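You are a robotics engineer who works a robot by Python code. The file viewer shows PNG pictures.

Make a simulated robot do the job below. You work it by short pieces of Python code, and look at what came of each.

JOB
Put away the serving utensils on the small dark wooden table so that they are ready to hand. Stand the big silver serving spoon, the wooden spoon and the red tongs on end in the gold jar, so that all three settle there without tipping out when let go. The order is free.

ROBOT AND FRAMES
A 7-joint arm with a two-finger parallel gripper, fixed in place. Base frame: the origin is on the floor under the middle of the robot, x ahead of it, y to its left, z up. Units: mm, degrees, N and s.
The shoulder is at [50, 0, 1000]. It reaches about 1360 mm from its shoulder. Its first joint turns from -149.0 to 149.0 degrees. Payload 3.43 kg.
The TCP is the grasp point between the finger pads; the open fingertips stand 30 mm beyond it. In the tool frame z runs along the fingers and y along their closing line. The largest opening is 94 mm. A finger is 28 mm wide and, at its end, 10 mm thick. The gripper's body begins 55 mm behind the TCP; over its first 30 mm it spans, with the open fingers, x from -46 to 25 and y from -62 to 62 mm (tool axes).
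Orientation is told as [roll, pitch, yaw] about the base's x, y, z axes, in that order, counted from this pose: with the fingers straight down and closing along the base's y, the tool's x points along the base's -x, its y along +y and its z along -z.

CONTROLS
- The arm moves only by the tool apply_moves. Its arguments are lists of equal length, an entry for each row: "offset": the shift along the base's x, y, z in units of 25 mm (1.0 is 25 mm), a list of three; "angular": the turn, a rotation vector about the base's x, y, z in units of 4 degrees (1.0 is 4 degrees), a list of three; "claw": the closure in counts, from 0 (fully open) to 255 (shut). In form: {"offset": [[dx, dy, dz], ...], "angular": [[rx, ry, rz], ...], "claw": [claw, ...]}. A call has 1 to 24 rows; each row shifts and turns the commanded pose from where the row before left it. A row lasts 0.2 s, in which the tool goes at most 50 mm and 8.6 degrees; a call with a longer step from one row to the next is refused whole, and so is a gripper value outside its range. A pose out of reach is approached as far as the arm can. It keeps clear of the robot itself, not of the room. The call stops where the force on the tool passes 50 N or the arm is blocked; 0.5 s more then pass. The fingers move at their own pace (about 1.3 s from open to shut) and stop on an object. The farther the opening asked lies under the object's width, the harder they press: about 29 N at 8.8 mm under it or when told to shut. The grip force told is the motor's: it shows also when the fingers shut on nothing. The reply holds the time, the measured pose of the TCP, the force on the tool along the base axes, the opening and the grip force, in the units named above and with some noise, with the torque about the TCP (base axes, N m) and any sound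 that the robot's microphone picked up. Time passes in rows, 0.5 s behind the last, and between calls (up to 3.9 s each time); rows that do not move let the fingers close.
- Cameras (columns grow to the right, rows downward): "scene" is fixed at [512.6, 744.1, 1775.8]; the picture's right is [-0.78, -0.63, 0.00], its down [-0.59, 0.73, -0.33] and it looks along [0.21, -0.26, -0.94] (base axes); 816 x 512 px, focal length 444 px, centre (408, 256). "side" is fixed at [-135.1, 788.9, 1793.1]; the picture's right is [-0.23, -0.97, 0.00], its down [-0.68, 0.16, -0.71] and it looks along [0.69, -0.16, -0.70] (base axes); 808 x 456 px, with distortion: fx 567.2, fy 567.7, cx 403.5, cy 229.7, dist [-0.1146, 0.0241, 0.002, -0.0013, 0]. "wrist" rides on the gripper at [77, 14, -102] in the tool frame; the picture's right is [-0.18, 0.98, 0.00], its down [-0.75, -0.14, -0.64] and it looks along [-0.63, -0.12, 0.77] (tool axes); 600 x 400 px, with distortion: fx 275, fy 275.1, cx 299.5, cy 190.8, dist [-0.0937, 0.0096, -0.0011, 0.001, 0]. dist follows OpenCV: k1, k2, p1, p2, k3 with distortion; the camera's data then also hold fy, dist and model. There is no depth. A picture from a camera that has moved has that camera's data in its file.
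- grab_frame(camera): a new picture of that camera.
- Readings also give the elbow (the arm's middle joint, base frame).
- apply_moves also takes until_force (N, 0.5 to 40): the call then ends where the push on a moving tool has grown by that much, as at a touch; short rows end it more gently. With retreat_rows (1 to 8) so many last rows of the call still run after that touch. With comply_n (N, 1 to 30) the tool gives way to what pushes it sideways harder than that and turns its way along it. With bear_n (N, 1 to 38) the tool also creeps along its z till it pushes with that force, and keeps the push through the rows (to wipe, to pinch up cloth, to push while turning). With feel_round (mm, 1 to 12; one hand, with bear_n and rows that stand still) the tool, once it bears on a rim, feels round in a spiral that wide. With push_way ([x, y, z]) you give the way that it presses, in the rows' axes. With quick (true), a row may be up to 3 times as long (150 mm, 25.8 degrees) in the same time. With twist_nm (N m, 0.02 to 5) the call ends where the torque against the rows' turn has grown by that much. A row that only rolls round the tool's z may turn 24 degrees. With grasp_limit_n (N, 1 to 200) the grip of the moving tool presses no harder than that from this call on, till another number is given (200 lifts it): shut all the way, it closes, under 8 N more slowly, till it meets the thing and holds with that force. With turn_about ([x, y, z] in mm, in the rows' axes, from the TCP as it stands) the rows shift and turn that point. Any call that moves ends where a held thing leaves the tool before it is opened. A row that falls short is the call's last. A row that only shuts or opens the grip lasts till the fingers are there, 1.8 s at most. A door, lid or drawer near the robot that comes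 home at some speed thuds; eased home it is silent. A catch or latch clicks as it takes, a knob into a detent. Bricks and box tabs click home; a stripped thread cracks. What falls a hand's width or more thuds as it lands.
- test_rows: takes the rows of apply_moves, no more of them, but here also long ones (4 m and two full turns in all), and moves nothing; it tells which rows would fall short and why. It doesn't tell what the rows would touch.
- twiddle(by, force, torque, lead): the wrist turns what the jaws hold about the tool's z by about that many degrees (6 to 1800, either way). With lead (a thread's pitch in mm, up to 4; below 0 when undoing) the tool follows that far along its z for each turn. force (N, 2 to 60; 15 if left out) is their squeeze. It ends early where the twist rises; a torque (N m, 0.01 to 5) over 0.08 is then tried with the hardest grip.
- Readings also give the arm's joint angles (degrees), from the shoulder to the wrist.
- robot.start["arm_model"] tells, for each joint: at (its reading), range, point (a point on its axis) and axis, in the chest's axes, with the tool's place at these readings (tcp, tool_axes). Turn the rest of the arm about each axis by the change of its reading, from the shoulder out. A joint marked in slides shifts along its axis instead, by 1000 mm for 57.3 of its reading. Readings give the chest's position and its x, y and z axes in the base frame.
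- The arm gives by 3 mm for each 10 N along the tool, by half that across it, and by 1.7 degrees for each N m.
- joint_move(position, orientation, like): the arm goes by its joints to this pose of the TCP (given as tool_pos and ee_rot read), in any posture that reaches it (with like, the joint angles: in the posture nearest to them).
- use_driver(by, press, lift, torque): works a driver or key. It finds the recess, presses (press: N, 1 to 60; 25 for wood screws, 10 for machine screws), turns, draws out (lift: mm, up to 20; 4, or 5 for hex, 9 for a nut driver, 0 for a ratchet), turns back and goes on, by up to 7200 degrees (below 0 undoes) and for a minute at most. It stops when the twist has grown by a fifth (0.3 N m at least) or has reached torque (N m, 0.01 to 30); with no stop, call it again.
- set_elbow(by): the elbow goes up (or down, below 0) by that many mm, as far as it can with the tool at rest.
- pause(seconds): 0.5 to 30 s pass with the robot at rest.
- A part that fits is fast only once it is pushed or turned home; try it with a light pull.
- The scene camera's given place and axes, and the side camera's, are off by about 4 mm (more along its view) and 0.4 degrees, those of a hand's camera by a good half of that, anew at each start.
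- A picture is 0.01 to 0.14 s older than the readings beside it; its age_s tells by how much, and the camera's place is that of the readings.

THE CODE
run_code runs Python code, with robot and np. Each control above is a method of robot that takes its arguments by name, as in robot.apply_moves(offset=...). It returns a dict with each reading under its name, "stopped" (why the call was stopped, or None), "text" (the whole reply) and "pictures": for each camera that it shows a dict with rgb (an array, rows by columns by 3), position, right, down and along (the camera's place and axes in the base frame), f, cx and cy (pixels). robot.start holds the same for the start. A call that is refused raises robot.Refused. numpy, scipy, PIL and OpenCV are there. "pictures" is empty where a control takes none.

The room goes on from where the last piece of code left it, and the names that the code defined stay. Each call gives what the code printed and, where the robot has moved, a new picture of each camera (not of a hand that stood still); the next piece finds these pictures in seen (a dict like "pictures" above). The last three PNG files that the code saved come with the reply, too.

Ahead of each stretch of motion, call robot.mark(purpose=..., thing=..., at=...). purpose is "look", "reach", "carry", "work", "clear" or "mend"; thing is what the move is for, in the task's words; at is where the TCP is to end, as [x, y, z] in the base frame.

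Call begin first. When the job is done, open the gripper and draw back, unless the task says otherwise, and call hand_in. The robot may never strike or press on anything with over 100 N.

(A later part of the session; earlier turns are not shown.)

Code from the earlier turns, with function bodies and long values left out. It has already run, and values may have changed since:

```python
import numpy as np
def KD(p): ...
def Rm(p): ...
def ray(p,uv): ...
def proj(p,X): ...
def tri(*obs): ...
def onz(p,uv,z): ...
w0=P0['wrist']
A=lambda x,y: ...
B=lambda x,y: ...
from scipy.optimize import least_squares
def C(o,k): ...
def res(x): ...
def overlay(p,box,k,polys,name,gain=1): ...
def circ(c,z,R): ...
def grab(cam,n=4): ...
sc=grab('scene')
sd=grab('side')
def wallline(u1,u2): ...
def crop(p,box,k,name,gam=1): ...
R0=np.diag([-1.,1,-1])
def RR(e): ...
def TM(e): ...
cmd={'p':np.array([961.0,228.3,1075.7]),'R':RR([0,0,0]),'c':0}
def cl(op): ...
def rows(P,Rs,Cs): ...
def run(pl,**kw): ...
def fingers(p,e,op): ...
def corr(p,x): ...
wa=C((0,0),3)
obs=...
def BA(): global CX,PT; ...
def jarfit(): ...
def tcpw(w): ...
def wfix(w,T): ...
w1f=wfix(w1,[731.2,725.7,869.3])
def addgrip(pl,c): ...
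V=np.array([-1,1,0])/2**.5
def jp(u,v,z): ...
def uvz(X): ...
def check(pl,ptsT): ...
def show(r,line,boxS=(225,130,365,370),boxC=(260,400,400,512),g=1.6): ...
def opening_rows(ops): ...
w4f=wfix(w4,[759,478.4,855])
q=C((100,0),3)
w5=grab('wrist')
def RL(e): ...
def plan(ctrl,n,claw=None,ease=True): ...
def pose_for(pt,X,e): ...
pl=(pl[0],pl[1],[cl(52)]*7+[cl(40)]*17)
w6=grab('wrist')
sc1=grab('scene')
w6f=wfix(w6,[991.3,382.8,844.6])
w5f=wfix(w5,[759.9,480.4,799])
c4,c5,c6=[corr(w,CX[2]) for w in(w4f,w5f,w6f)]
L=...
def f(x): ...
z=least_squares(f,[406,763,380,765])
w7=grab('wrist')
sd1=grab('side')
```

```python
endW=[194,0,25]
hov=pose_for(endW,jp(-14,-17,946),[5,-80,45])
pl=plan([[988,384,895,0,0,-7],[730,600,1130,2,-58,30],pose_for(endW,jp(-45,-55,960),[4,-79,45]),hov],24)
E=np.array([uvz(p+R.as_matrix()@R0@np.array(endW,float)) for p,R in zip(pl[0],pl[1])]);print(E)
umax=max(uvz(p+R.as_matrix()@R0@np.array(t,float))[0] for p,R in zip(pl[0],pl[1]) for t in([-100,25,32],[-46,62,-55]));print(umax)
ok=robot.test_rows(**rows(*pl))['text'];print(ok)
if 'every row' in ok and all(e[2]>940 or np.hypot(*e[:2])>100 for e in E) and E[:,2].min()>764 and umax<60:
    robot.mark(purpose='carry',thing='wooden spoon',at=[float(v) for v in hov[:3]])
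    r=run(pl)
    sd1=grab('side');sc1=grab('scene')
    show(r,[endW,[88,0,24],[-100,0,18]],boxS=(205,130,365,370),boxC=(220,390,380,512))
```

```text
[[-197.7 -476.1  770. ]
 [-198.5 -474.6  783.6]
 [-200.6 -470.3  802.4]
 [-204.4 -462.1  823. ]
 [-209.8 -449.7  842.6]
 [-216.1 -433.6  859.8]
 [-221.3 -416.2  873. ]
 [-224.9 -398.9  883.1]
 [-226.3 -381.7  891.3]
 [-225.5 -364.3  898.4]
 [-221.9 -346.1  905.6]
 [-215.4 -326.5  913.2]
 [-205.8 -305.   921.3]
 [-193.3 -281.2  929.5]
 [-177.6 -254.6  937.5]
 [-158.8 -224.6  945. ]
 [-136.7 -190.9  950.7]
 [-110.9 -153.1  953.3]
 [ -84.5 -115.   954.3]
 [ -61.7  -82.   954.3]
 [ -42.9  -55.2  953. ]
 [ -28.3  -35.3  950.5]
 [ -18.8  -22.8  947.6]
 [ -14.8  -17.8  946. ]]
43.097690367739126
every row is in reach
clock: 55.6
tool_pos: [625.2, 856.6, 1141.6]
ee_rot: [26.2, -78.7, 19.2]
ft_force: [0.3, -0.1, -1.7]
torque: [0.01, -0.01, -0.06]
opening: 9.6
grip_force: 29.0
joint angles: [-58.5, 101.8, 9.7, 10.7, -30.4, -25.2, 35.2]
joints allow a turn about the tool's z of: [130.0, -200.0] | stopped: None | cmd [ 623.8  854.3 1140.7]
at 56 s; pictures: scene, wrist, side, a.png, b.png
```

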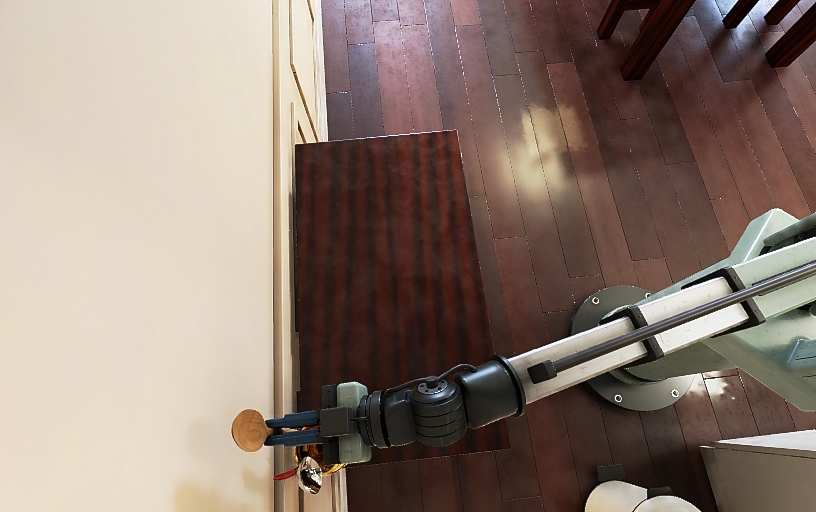

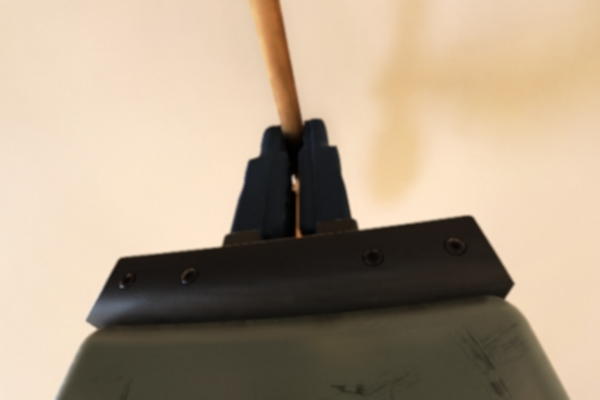

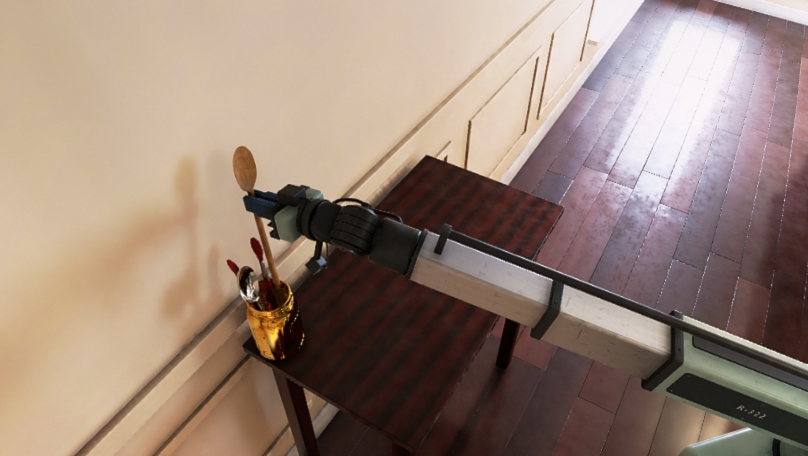

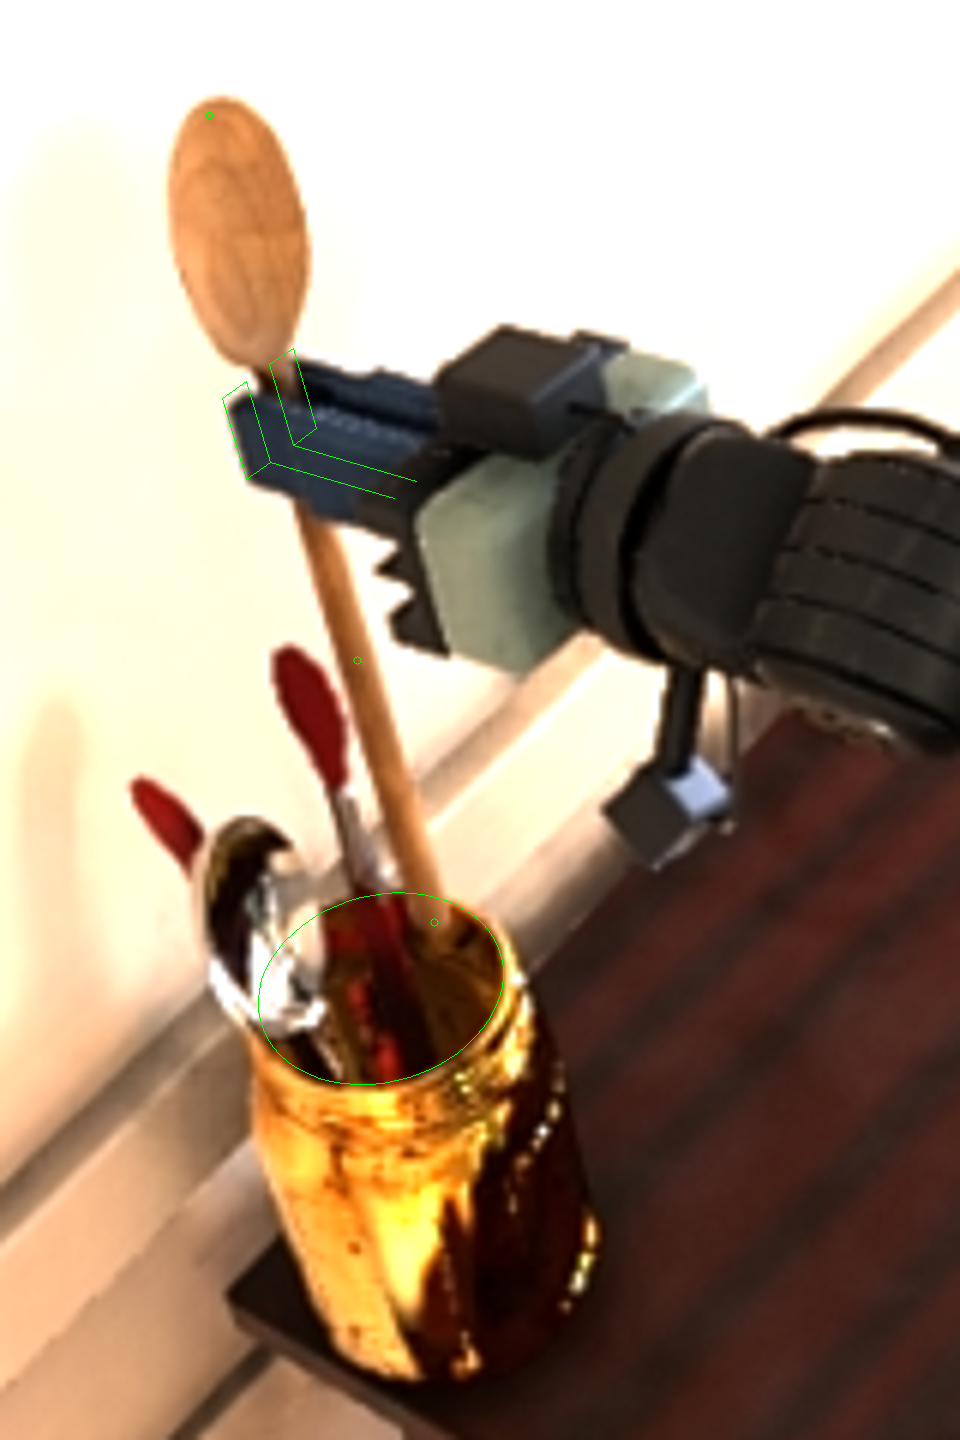

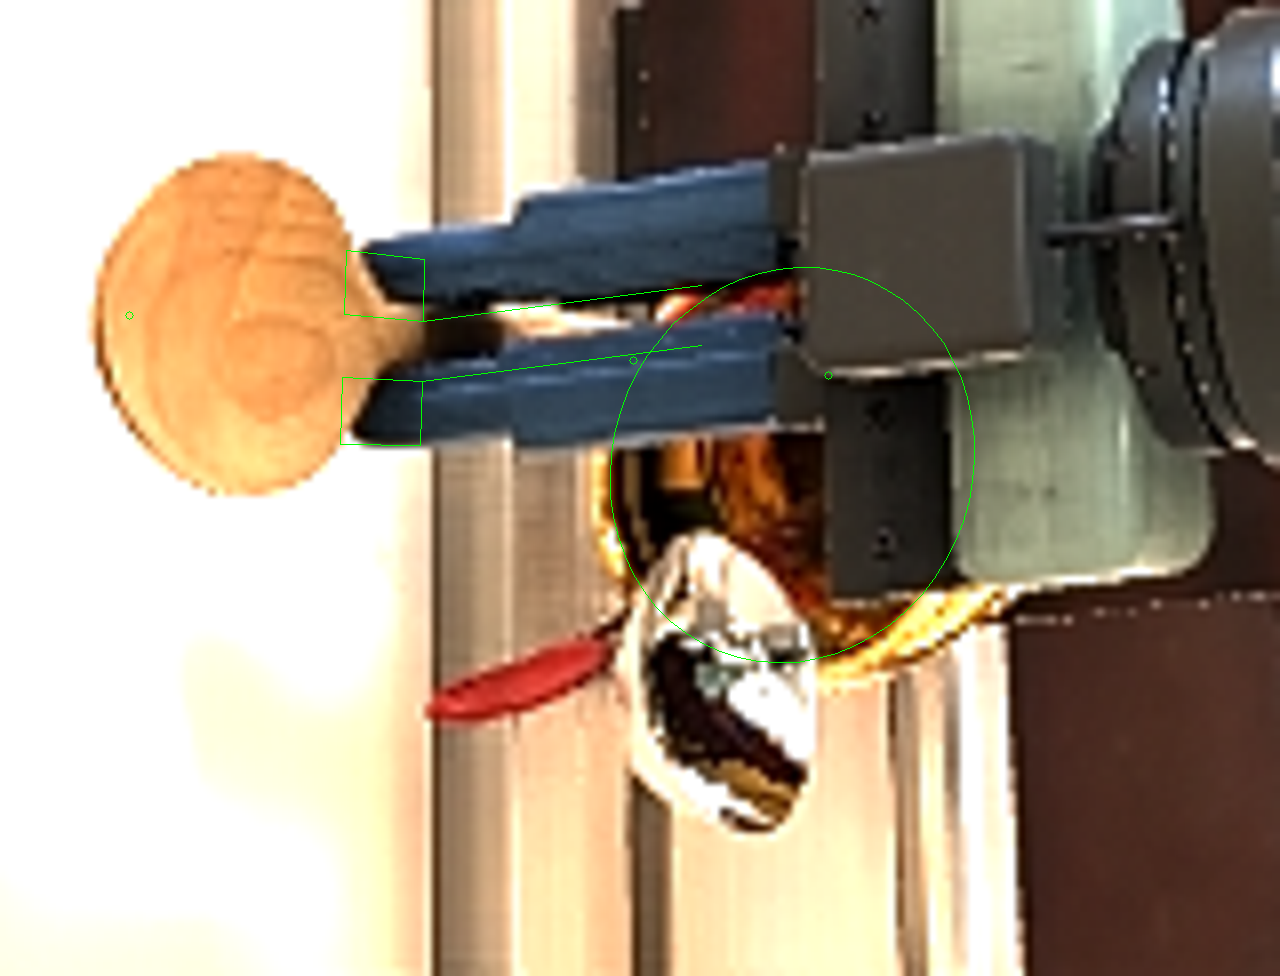

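```python
fin=pose_for(endW,jp(-32,-13,763),[6,-80,45])
robot.mark(purpose='carry',thing='wooden spoon',at=[float(v) for v in fin[:3]])
r=run(plan([pose_for(endW,jp(-30,-14.5,788),[6,-80,45])],11))
if not r['stopped'] and np.linalg.norm(np.array(r['ft_force'])+[0,0,.8])<2.8:
    r=run(plan([fin],12,ease=False),until_force=2.0)
sd1=grab('side');sc1=grab('scene')
show(r,[endW,[-100,0,18]],boxS=(215,205,365,370),boxC=(260,385,400,505))
```

```text
clock: 58.1
tool_pos: [614.0, 844.8, 981.3]
ee_rot: [31.0, -78.5, 14.5]
ft_force: [-0.6, 0.5, -0.1]
torque: [0.02, -0.02, -0.01]
opening: 9.6
grip_force: 28.9
joint angles: [-58.7, 91.1, 8.7, 9.7, -49.0, -16.7, 55.9]
joints allow a turn about the tool's z of: [120.0, -230.0] | stopped: None | cmd [613.1 842.4 982.3]
clock: 61.1
tool_pos: [611.4, 844.9, 960.1]
ee_rot: [30.9, -78.4, 14.5]
ft_force: [-0.8, -0.3, -0.2]
torque: [0.02, 0.04, 0.0]
opening: 9.6
grip_force: 29.0
joint angles: [-58.8, 89.6, 8.7, 9.7, -52.8, -15.8, 60.0]
joints allow a turn about the tool's z of: [110.0, -230.0]
stopped in row 12: the force on the tool changed by as much as was asked; the commanded pose now lies on the row's line, as far along as the tool got | stopped: stopped in row 12: the force on the tool changed by as much as was asked; the commanded pose now lies on the row's line, as far along as the tool got | cmd [611.4 844.9 960.1]
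at 61 s; pictures: scene, wrist, side, a.png, b.png
```

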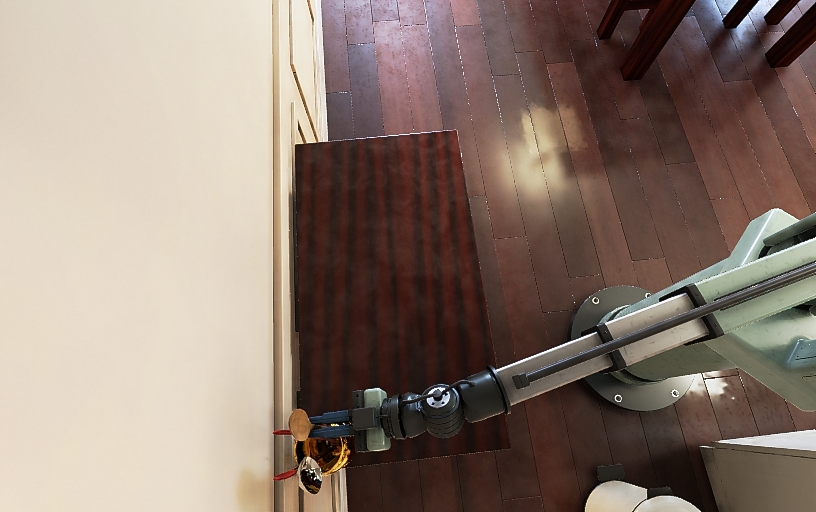

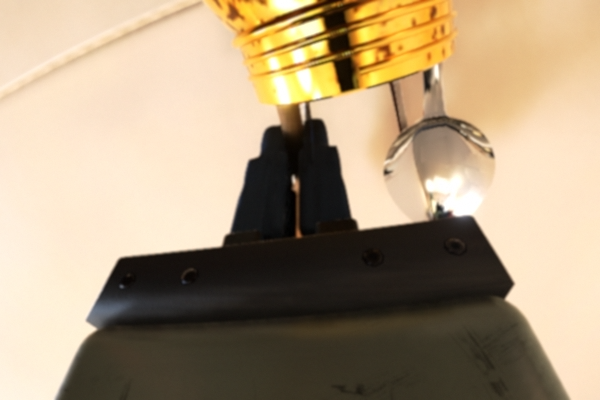

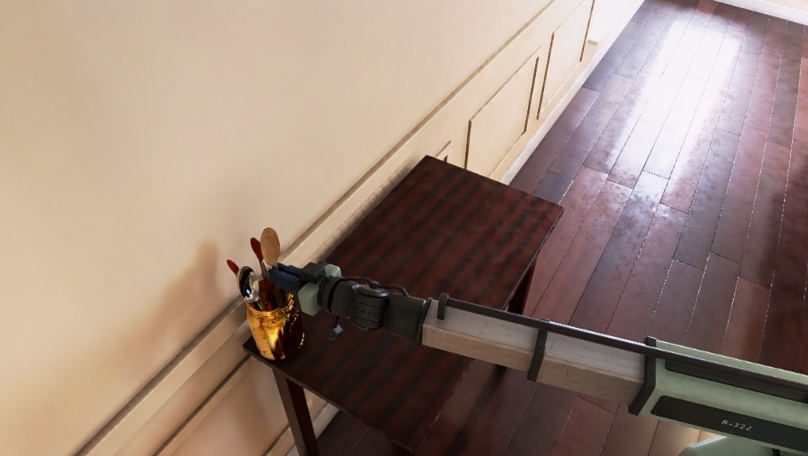

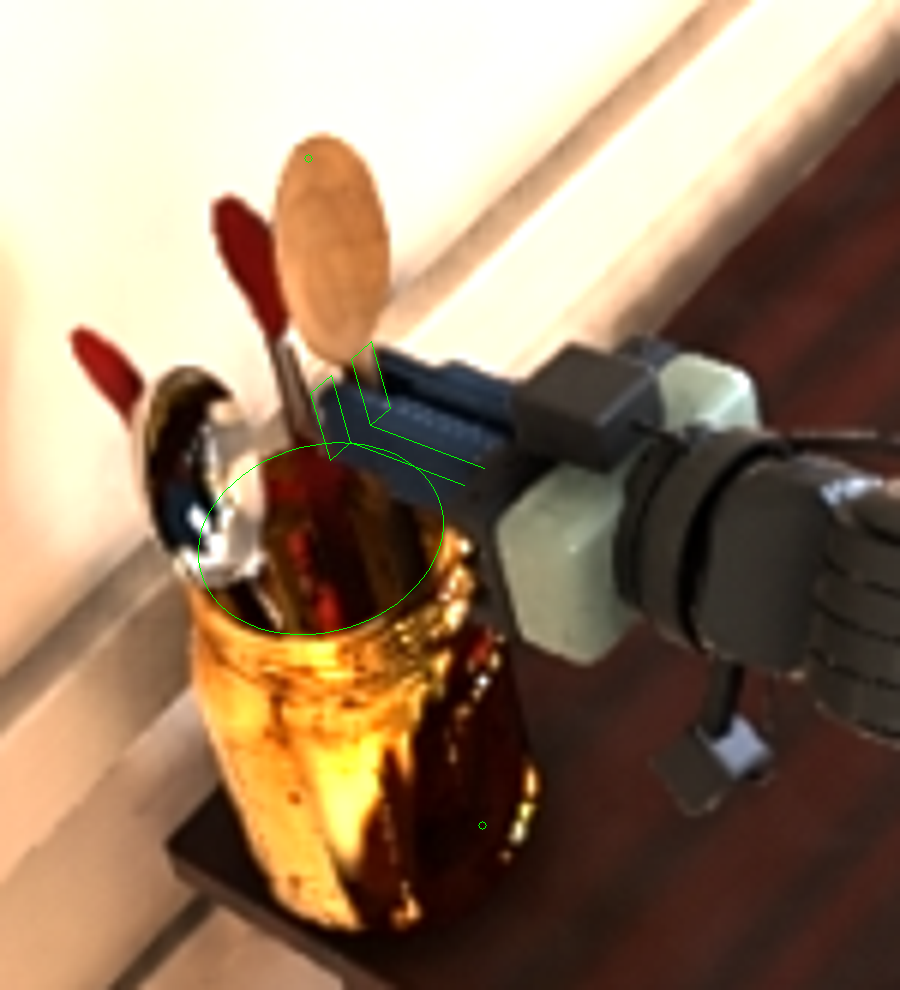

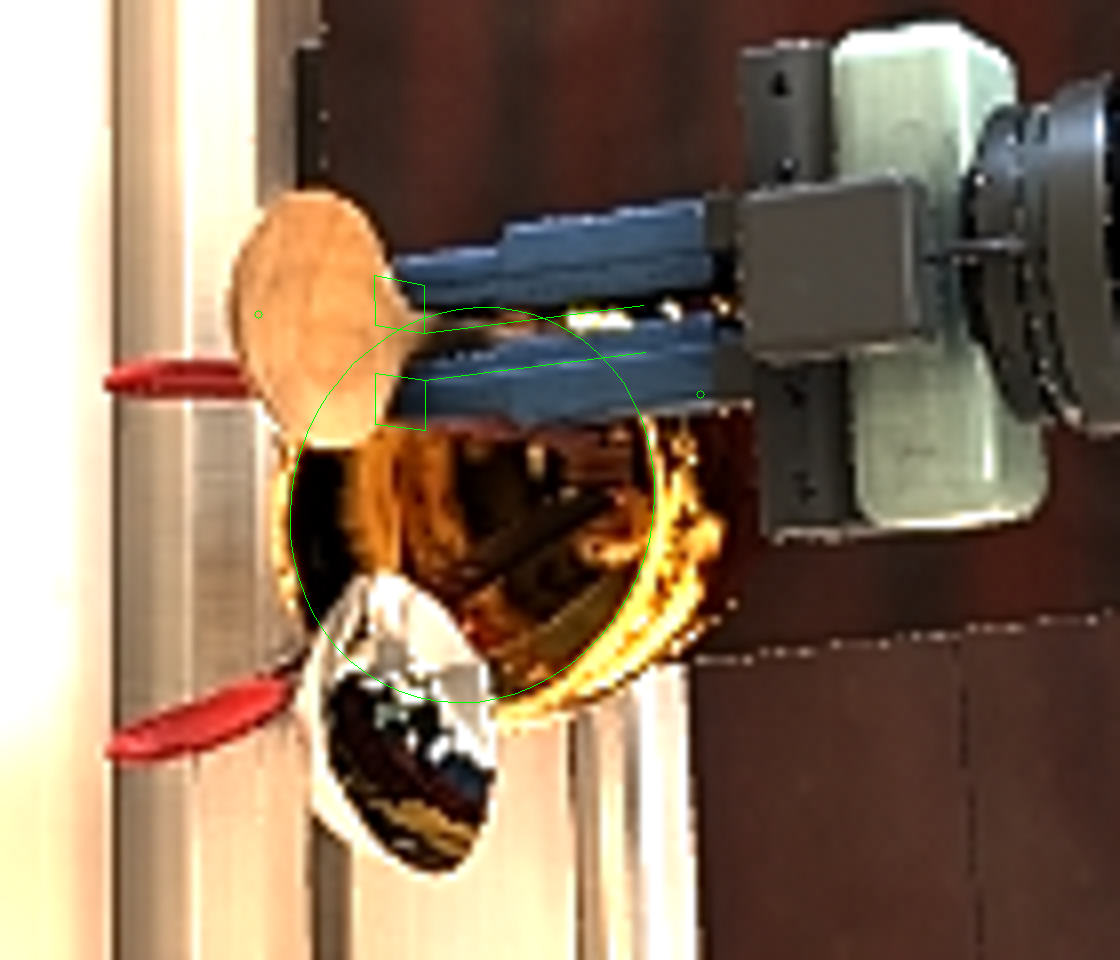

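```python
robot.mark(purpose='clear',thing='wooden spoon',at=[float(v) for v in cmd['p']])
r=run(opening_rows([16,26,44]))
sd1=grab('side');sc1=grab('scene')
show(r,[],boxS=(215,205,365,370),boxC=(260,385,400,505))
```

```text
clock: 62.4
tool_pos: [611.4, 844.9, 960.1]
ee_rot: [31.0, -78.5, 14.5]
ft_force: [0.7, 0.0, 1.0]
mean force: [0.09, 0.07, 0.2]
torque: [-0.02, 0.01, 0.0]
opening: 43.9
grip_force: 0.1
joint angles: [-58.8, 89.6, 8.7, 9.7, -52.8, -15.8, 60.0]
joints allow a turn about the tool's z of: [110.0, -230.0] | stopped: None | cmd [611.4 844.9 960.1]
at 62 s; pictures: scene, wrist, side, a.png, b.png
```

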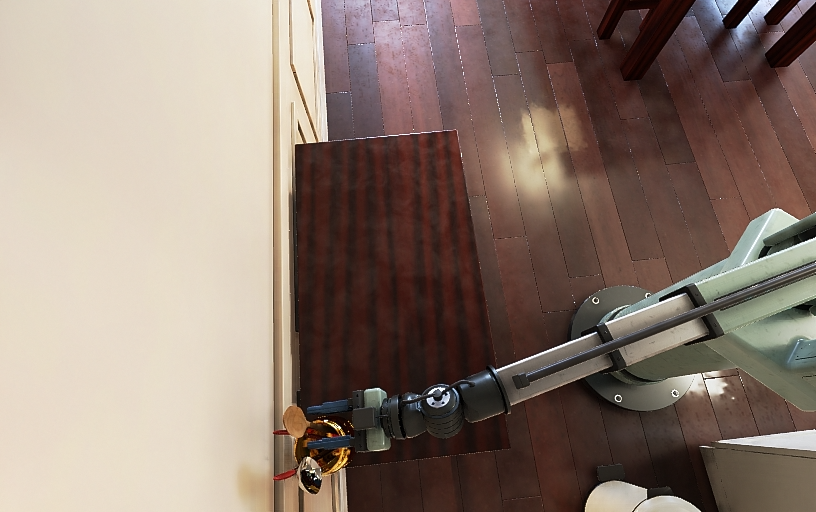

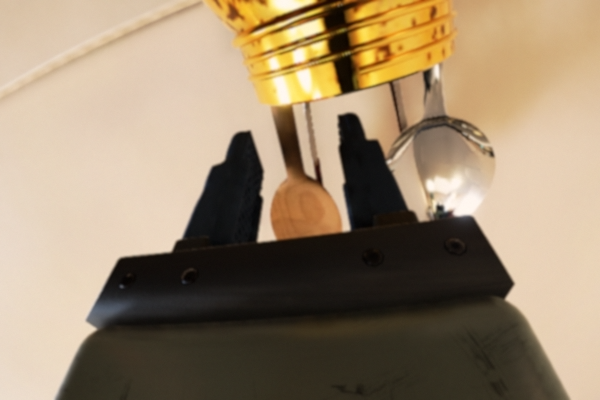

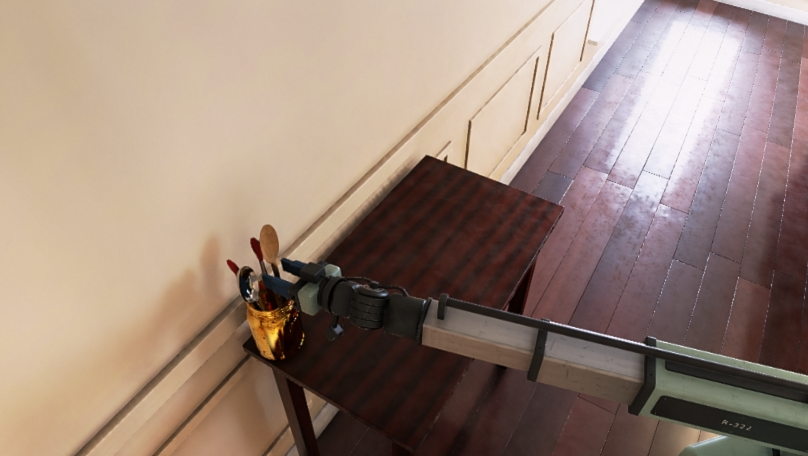

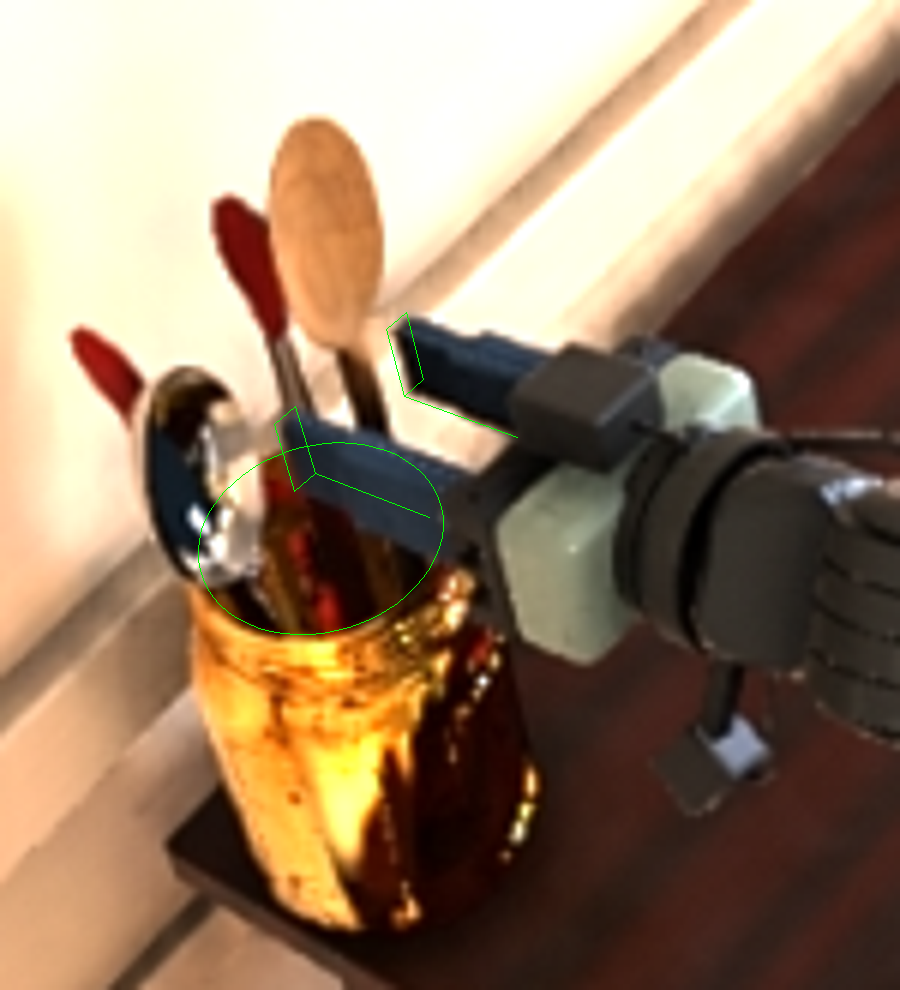

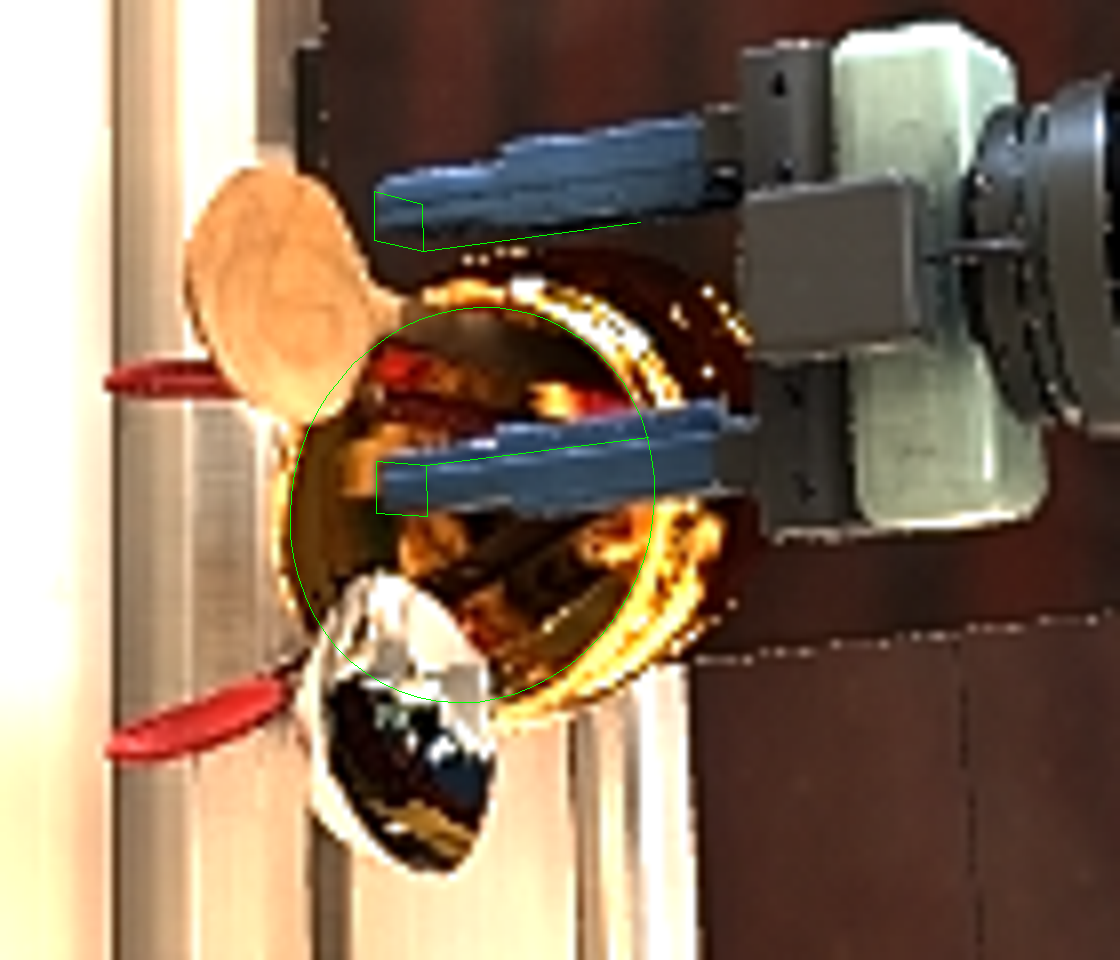

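```python
tgt=jp(-190,-45,1010)
robot.mark(purpose='clear',thing='wooden spoon',at=[float(v) for v in tgt])
pl=plan([list(tgt)+[4,-72,45]],9)
r=run((pl[0],pl[1],[cl(44)]*4+[0]*5))
sdA=grab('side');scA=grab('scene')
robot.pause(seconds=3)
sd1=grab('side');sc1=grab('scene')
for p1,p2,bx in((sdA,sd1,(215,215,315,365)),(scA,sc1,(265,395,365,500))):
    g1,g2=[p['rgb'][bx[1]:bx[3],bx[0]:bx[2]].mean(2) for p in(p1,p2)]
    d=np.abs(g1-g2*g1.mean()/g2.mean());print('change',d.mean(),d.max(),(d>25).sum())
crop(sc1,(260,390,375,505),8,'a.png',.7);crop(sd1,(210,210,325,370),6,'b.png',.8)
```

```text
clock: 64.6
tool_pos: [501.0, 714.4, 1009.9]
ee_rot: [13.5, -71.5, 32.3]
ft_force: [0.7, 0.4, -0.1]
torque: [-0.02, 0.02, 0.04]
opening: 93.8
grip_force: 0.1
joint angles: [-60.9, 96.1, 4.2, 5.1, -30.3, -27.9, 36.3]
joints allow a turn about the tool's z of: [130.0, -210.0] | stopped: None | cmd [ 500.7  716.9 1010. ]
change 0.3638106510732034 3.505146297369137 0
change 0.3593525038287993 2.584385993882961 0
at 68 s; pictures: scene, wrist, side, a.png, b.png
```

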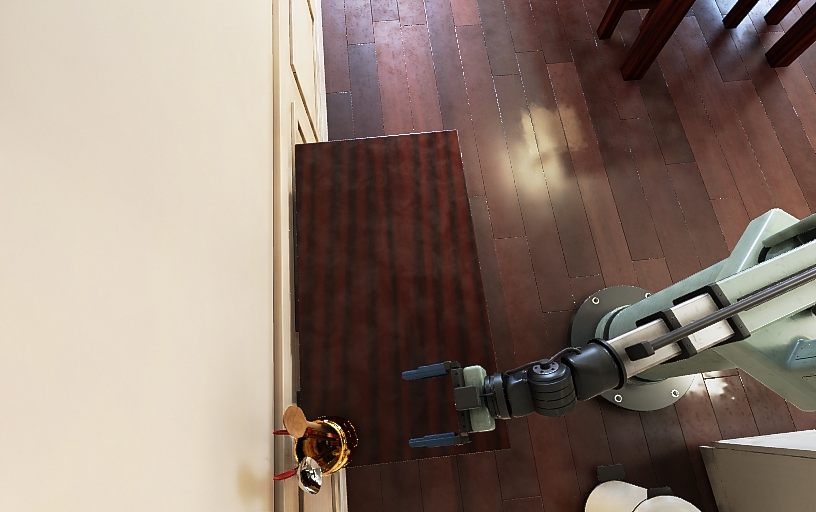

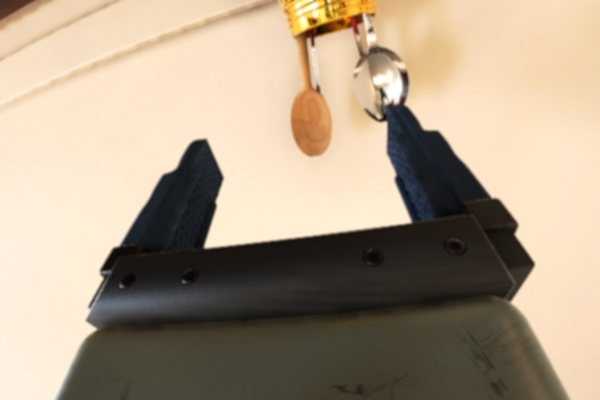

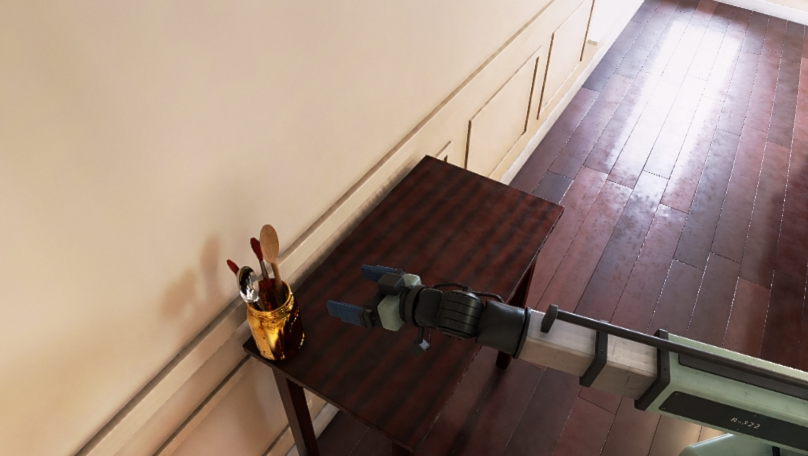

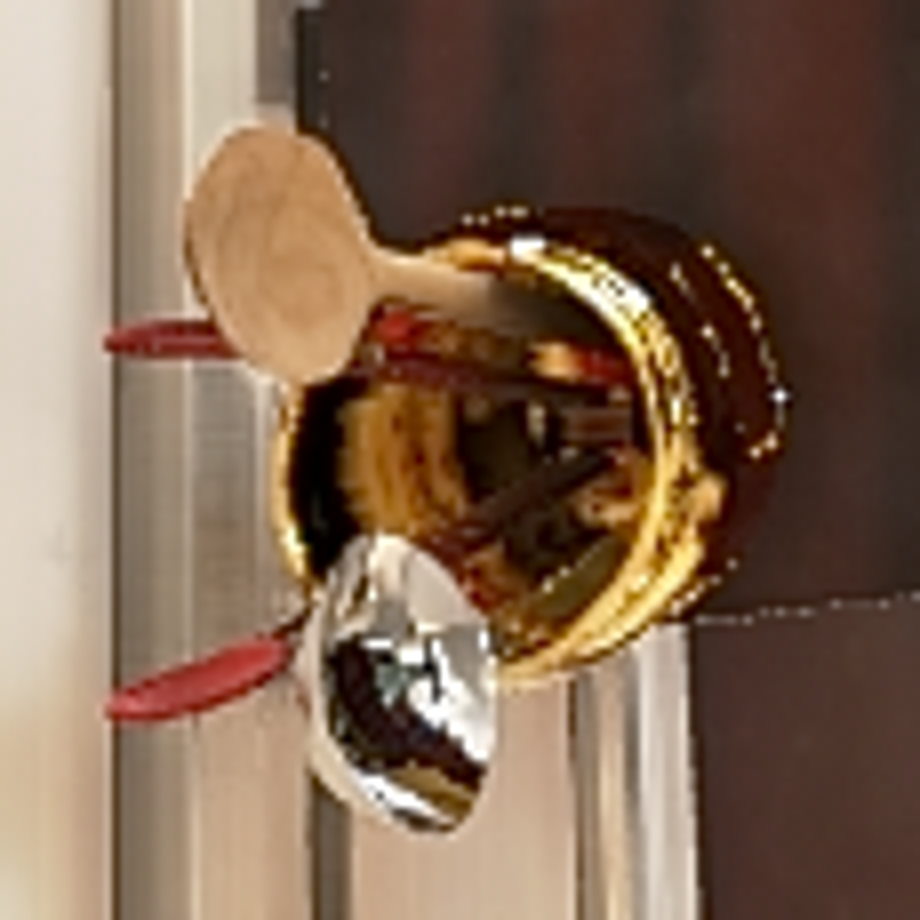

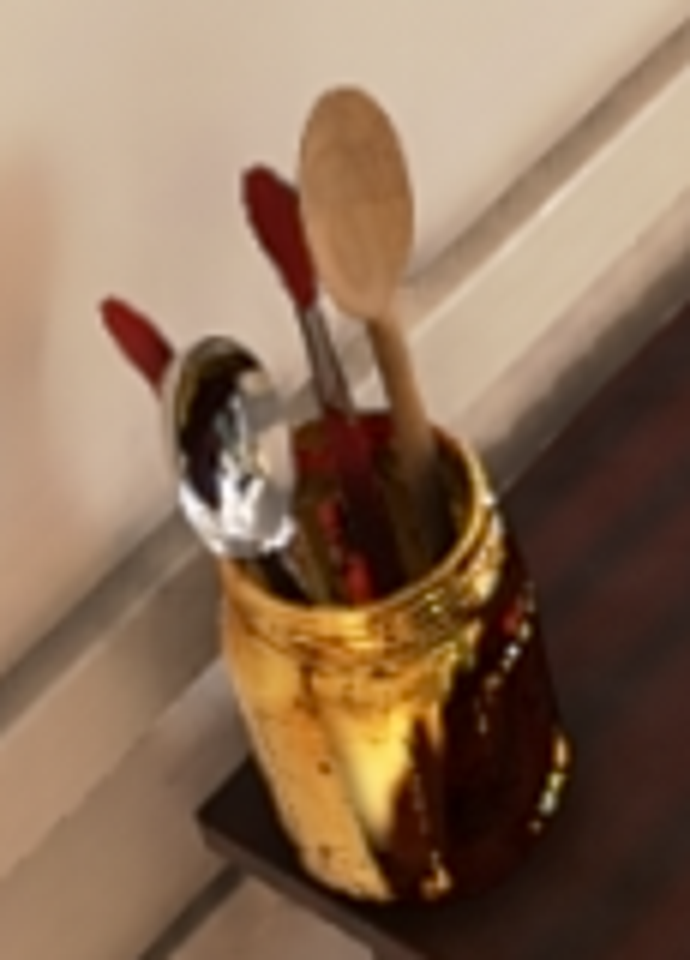

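Request:
hand_in()

```text
Handed in.
```

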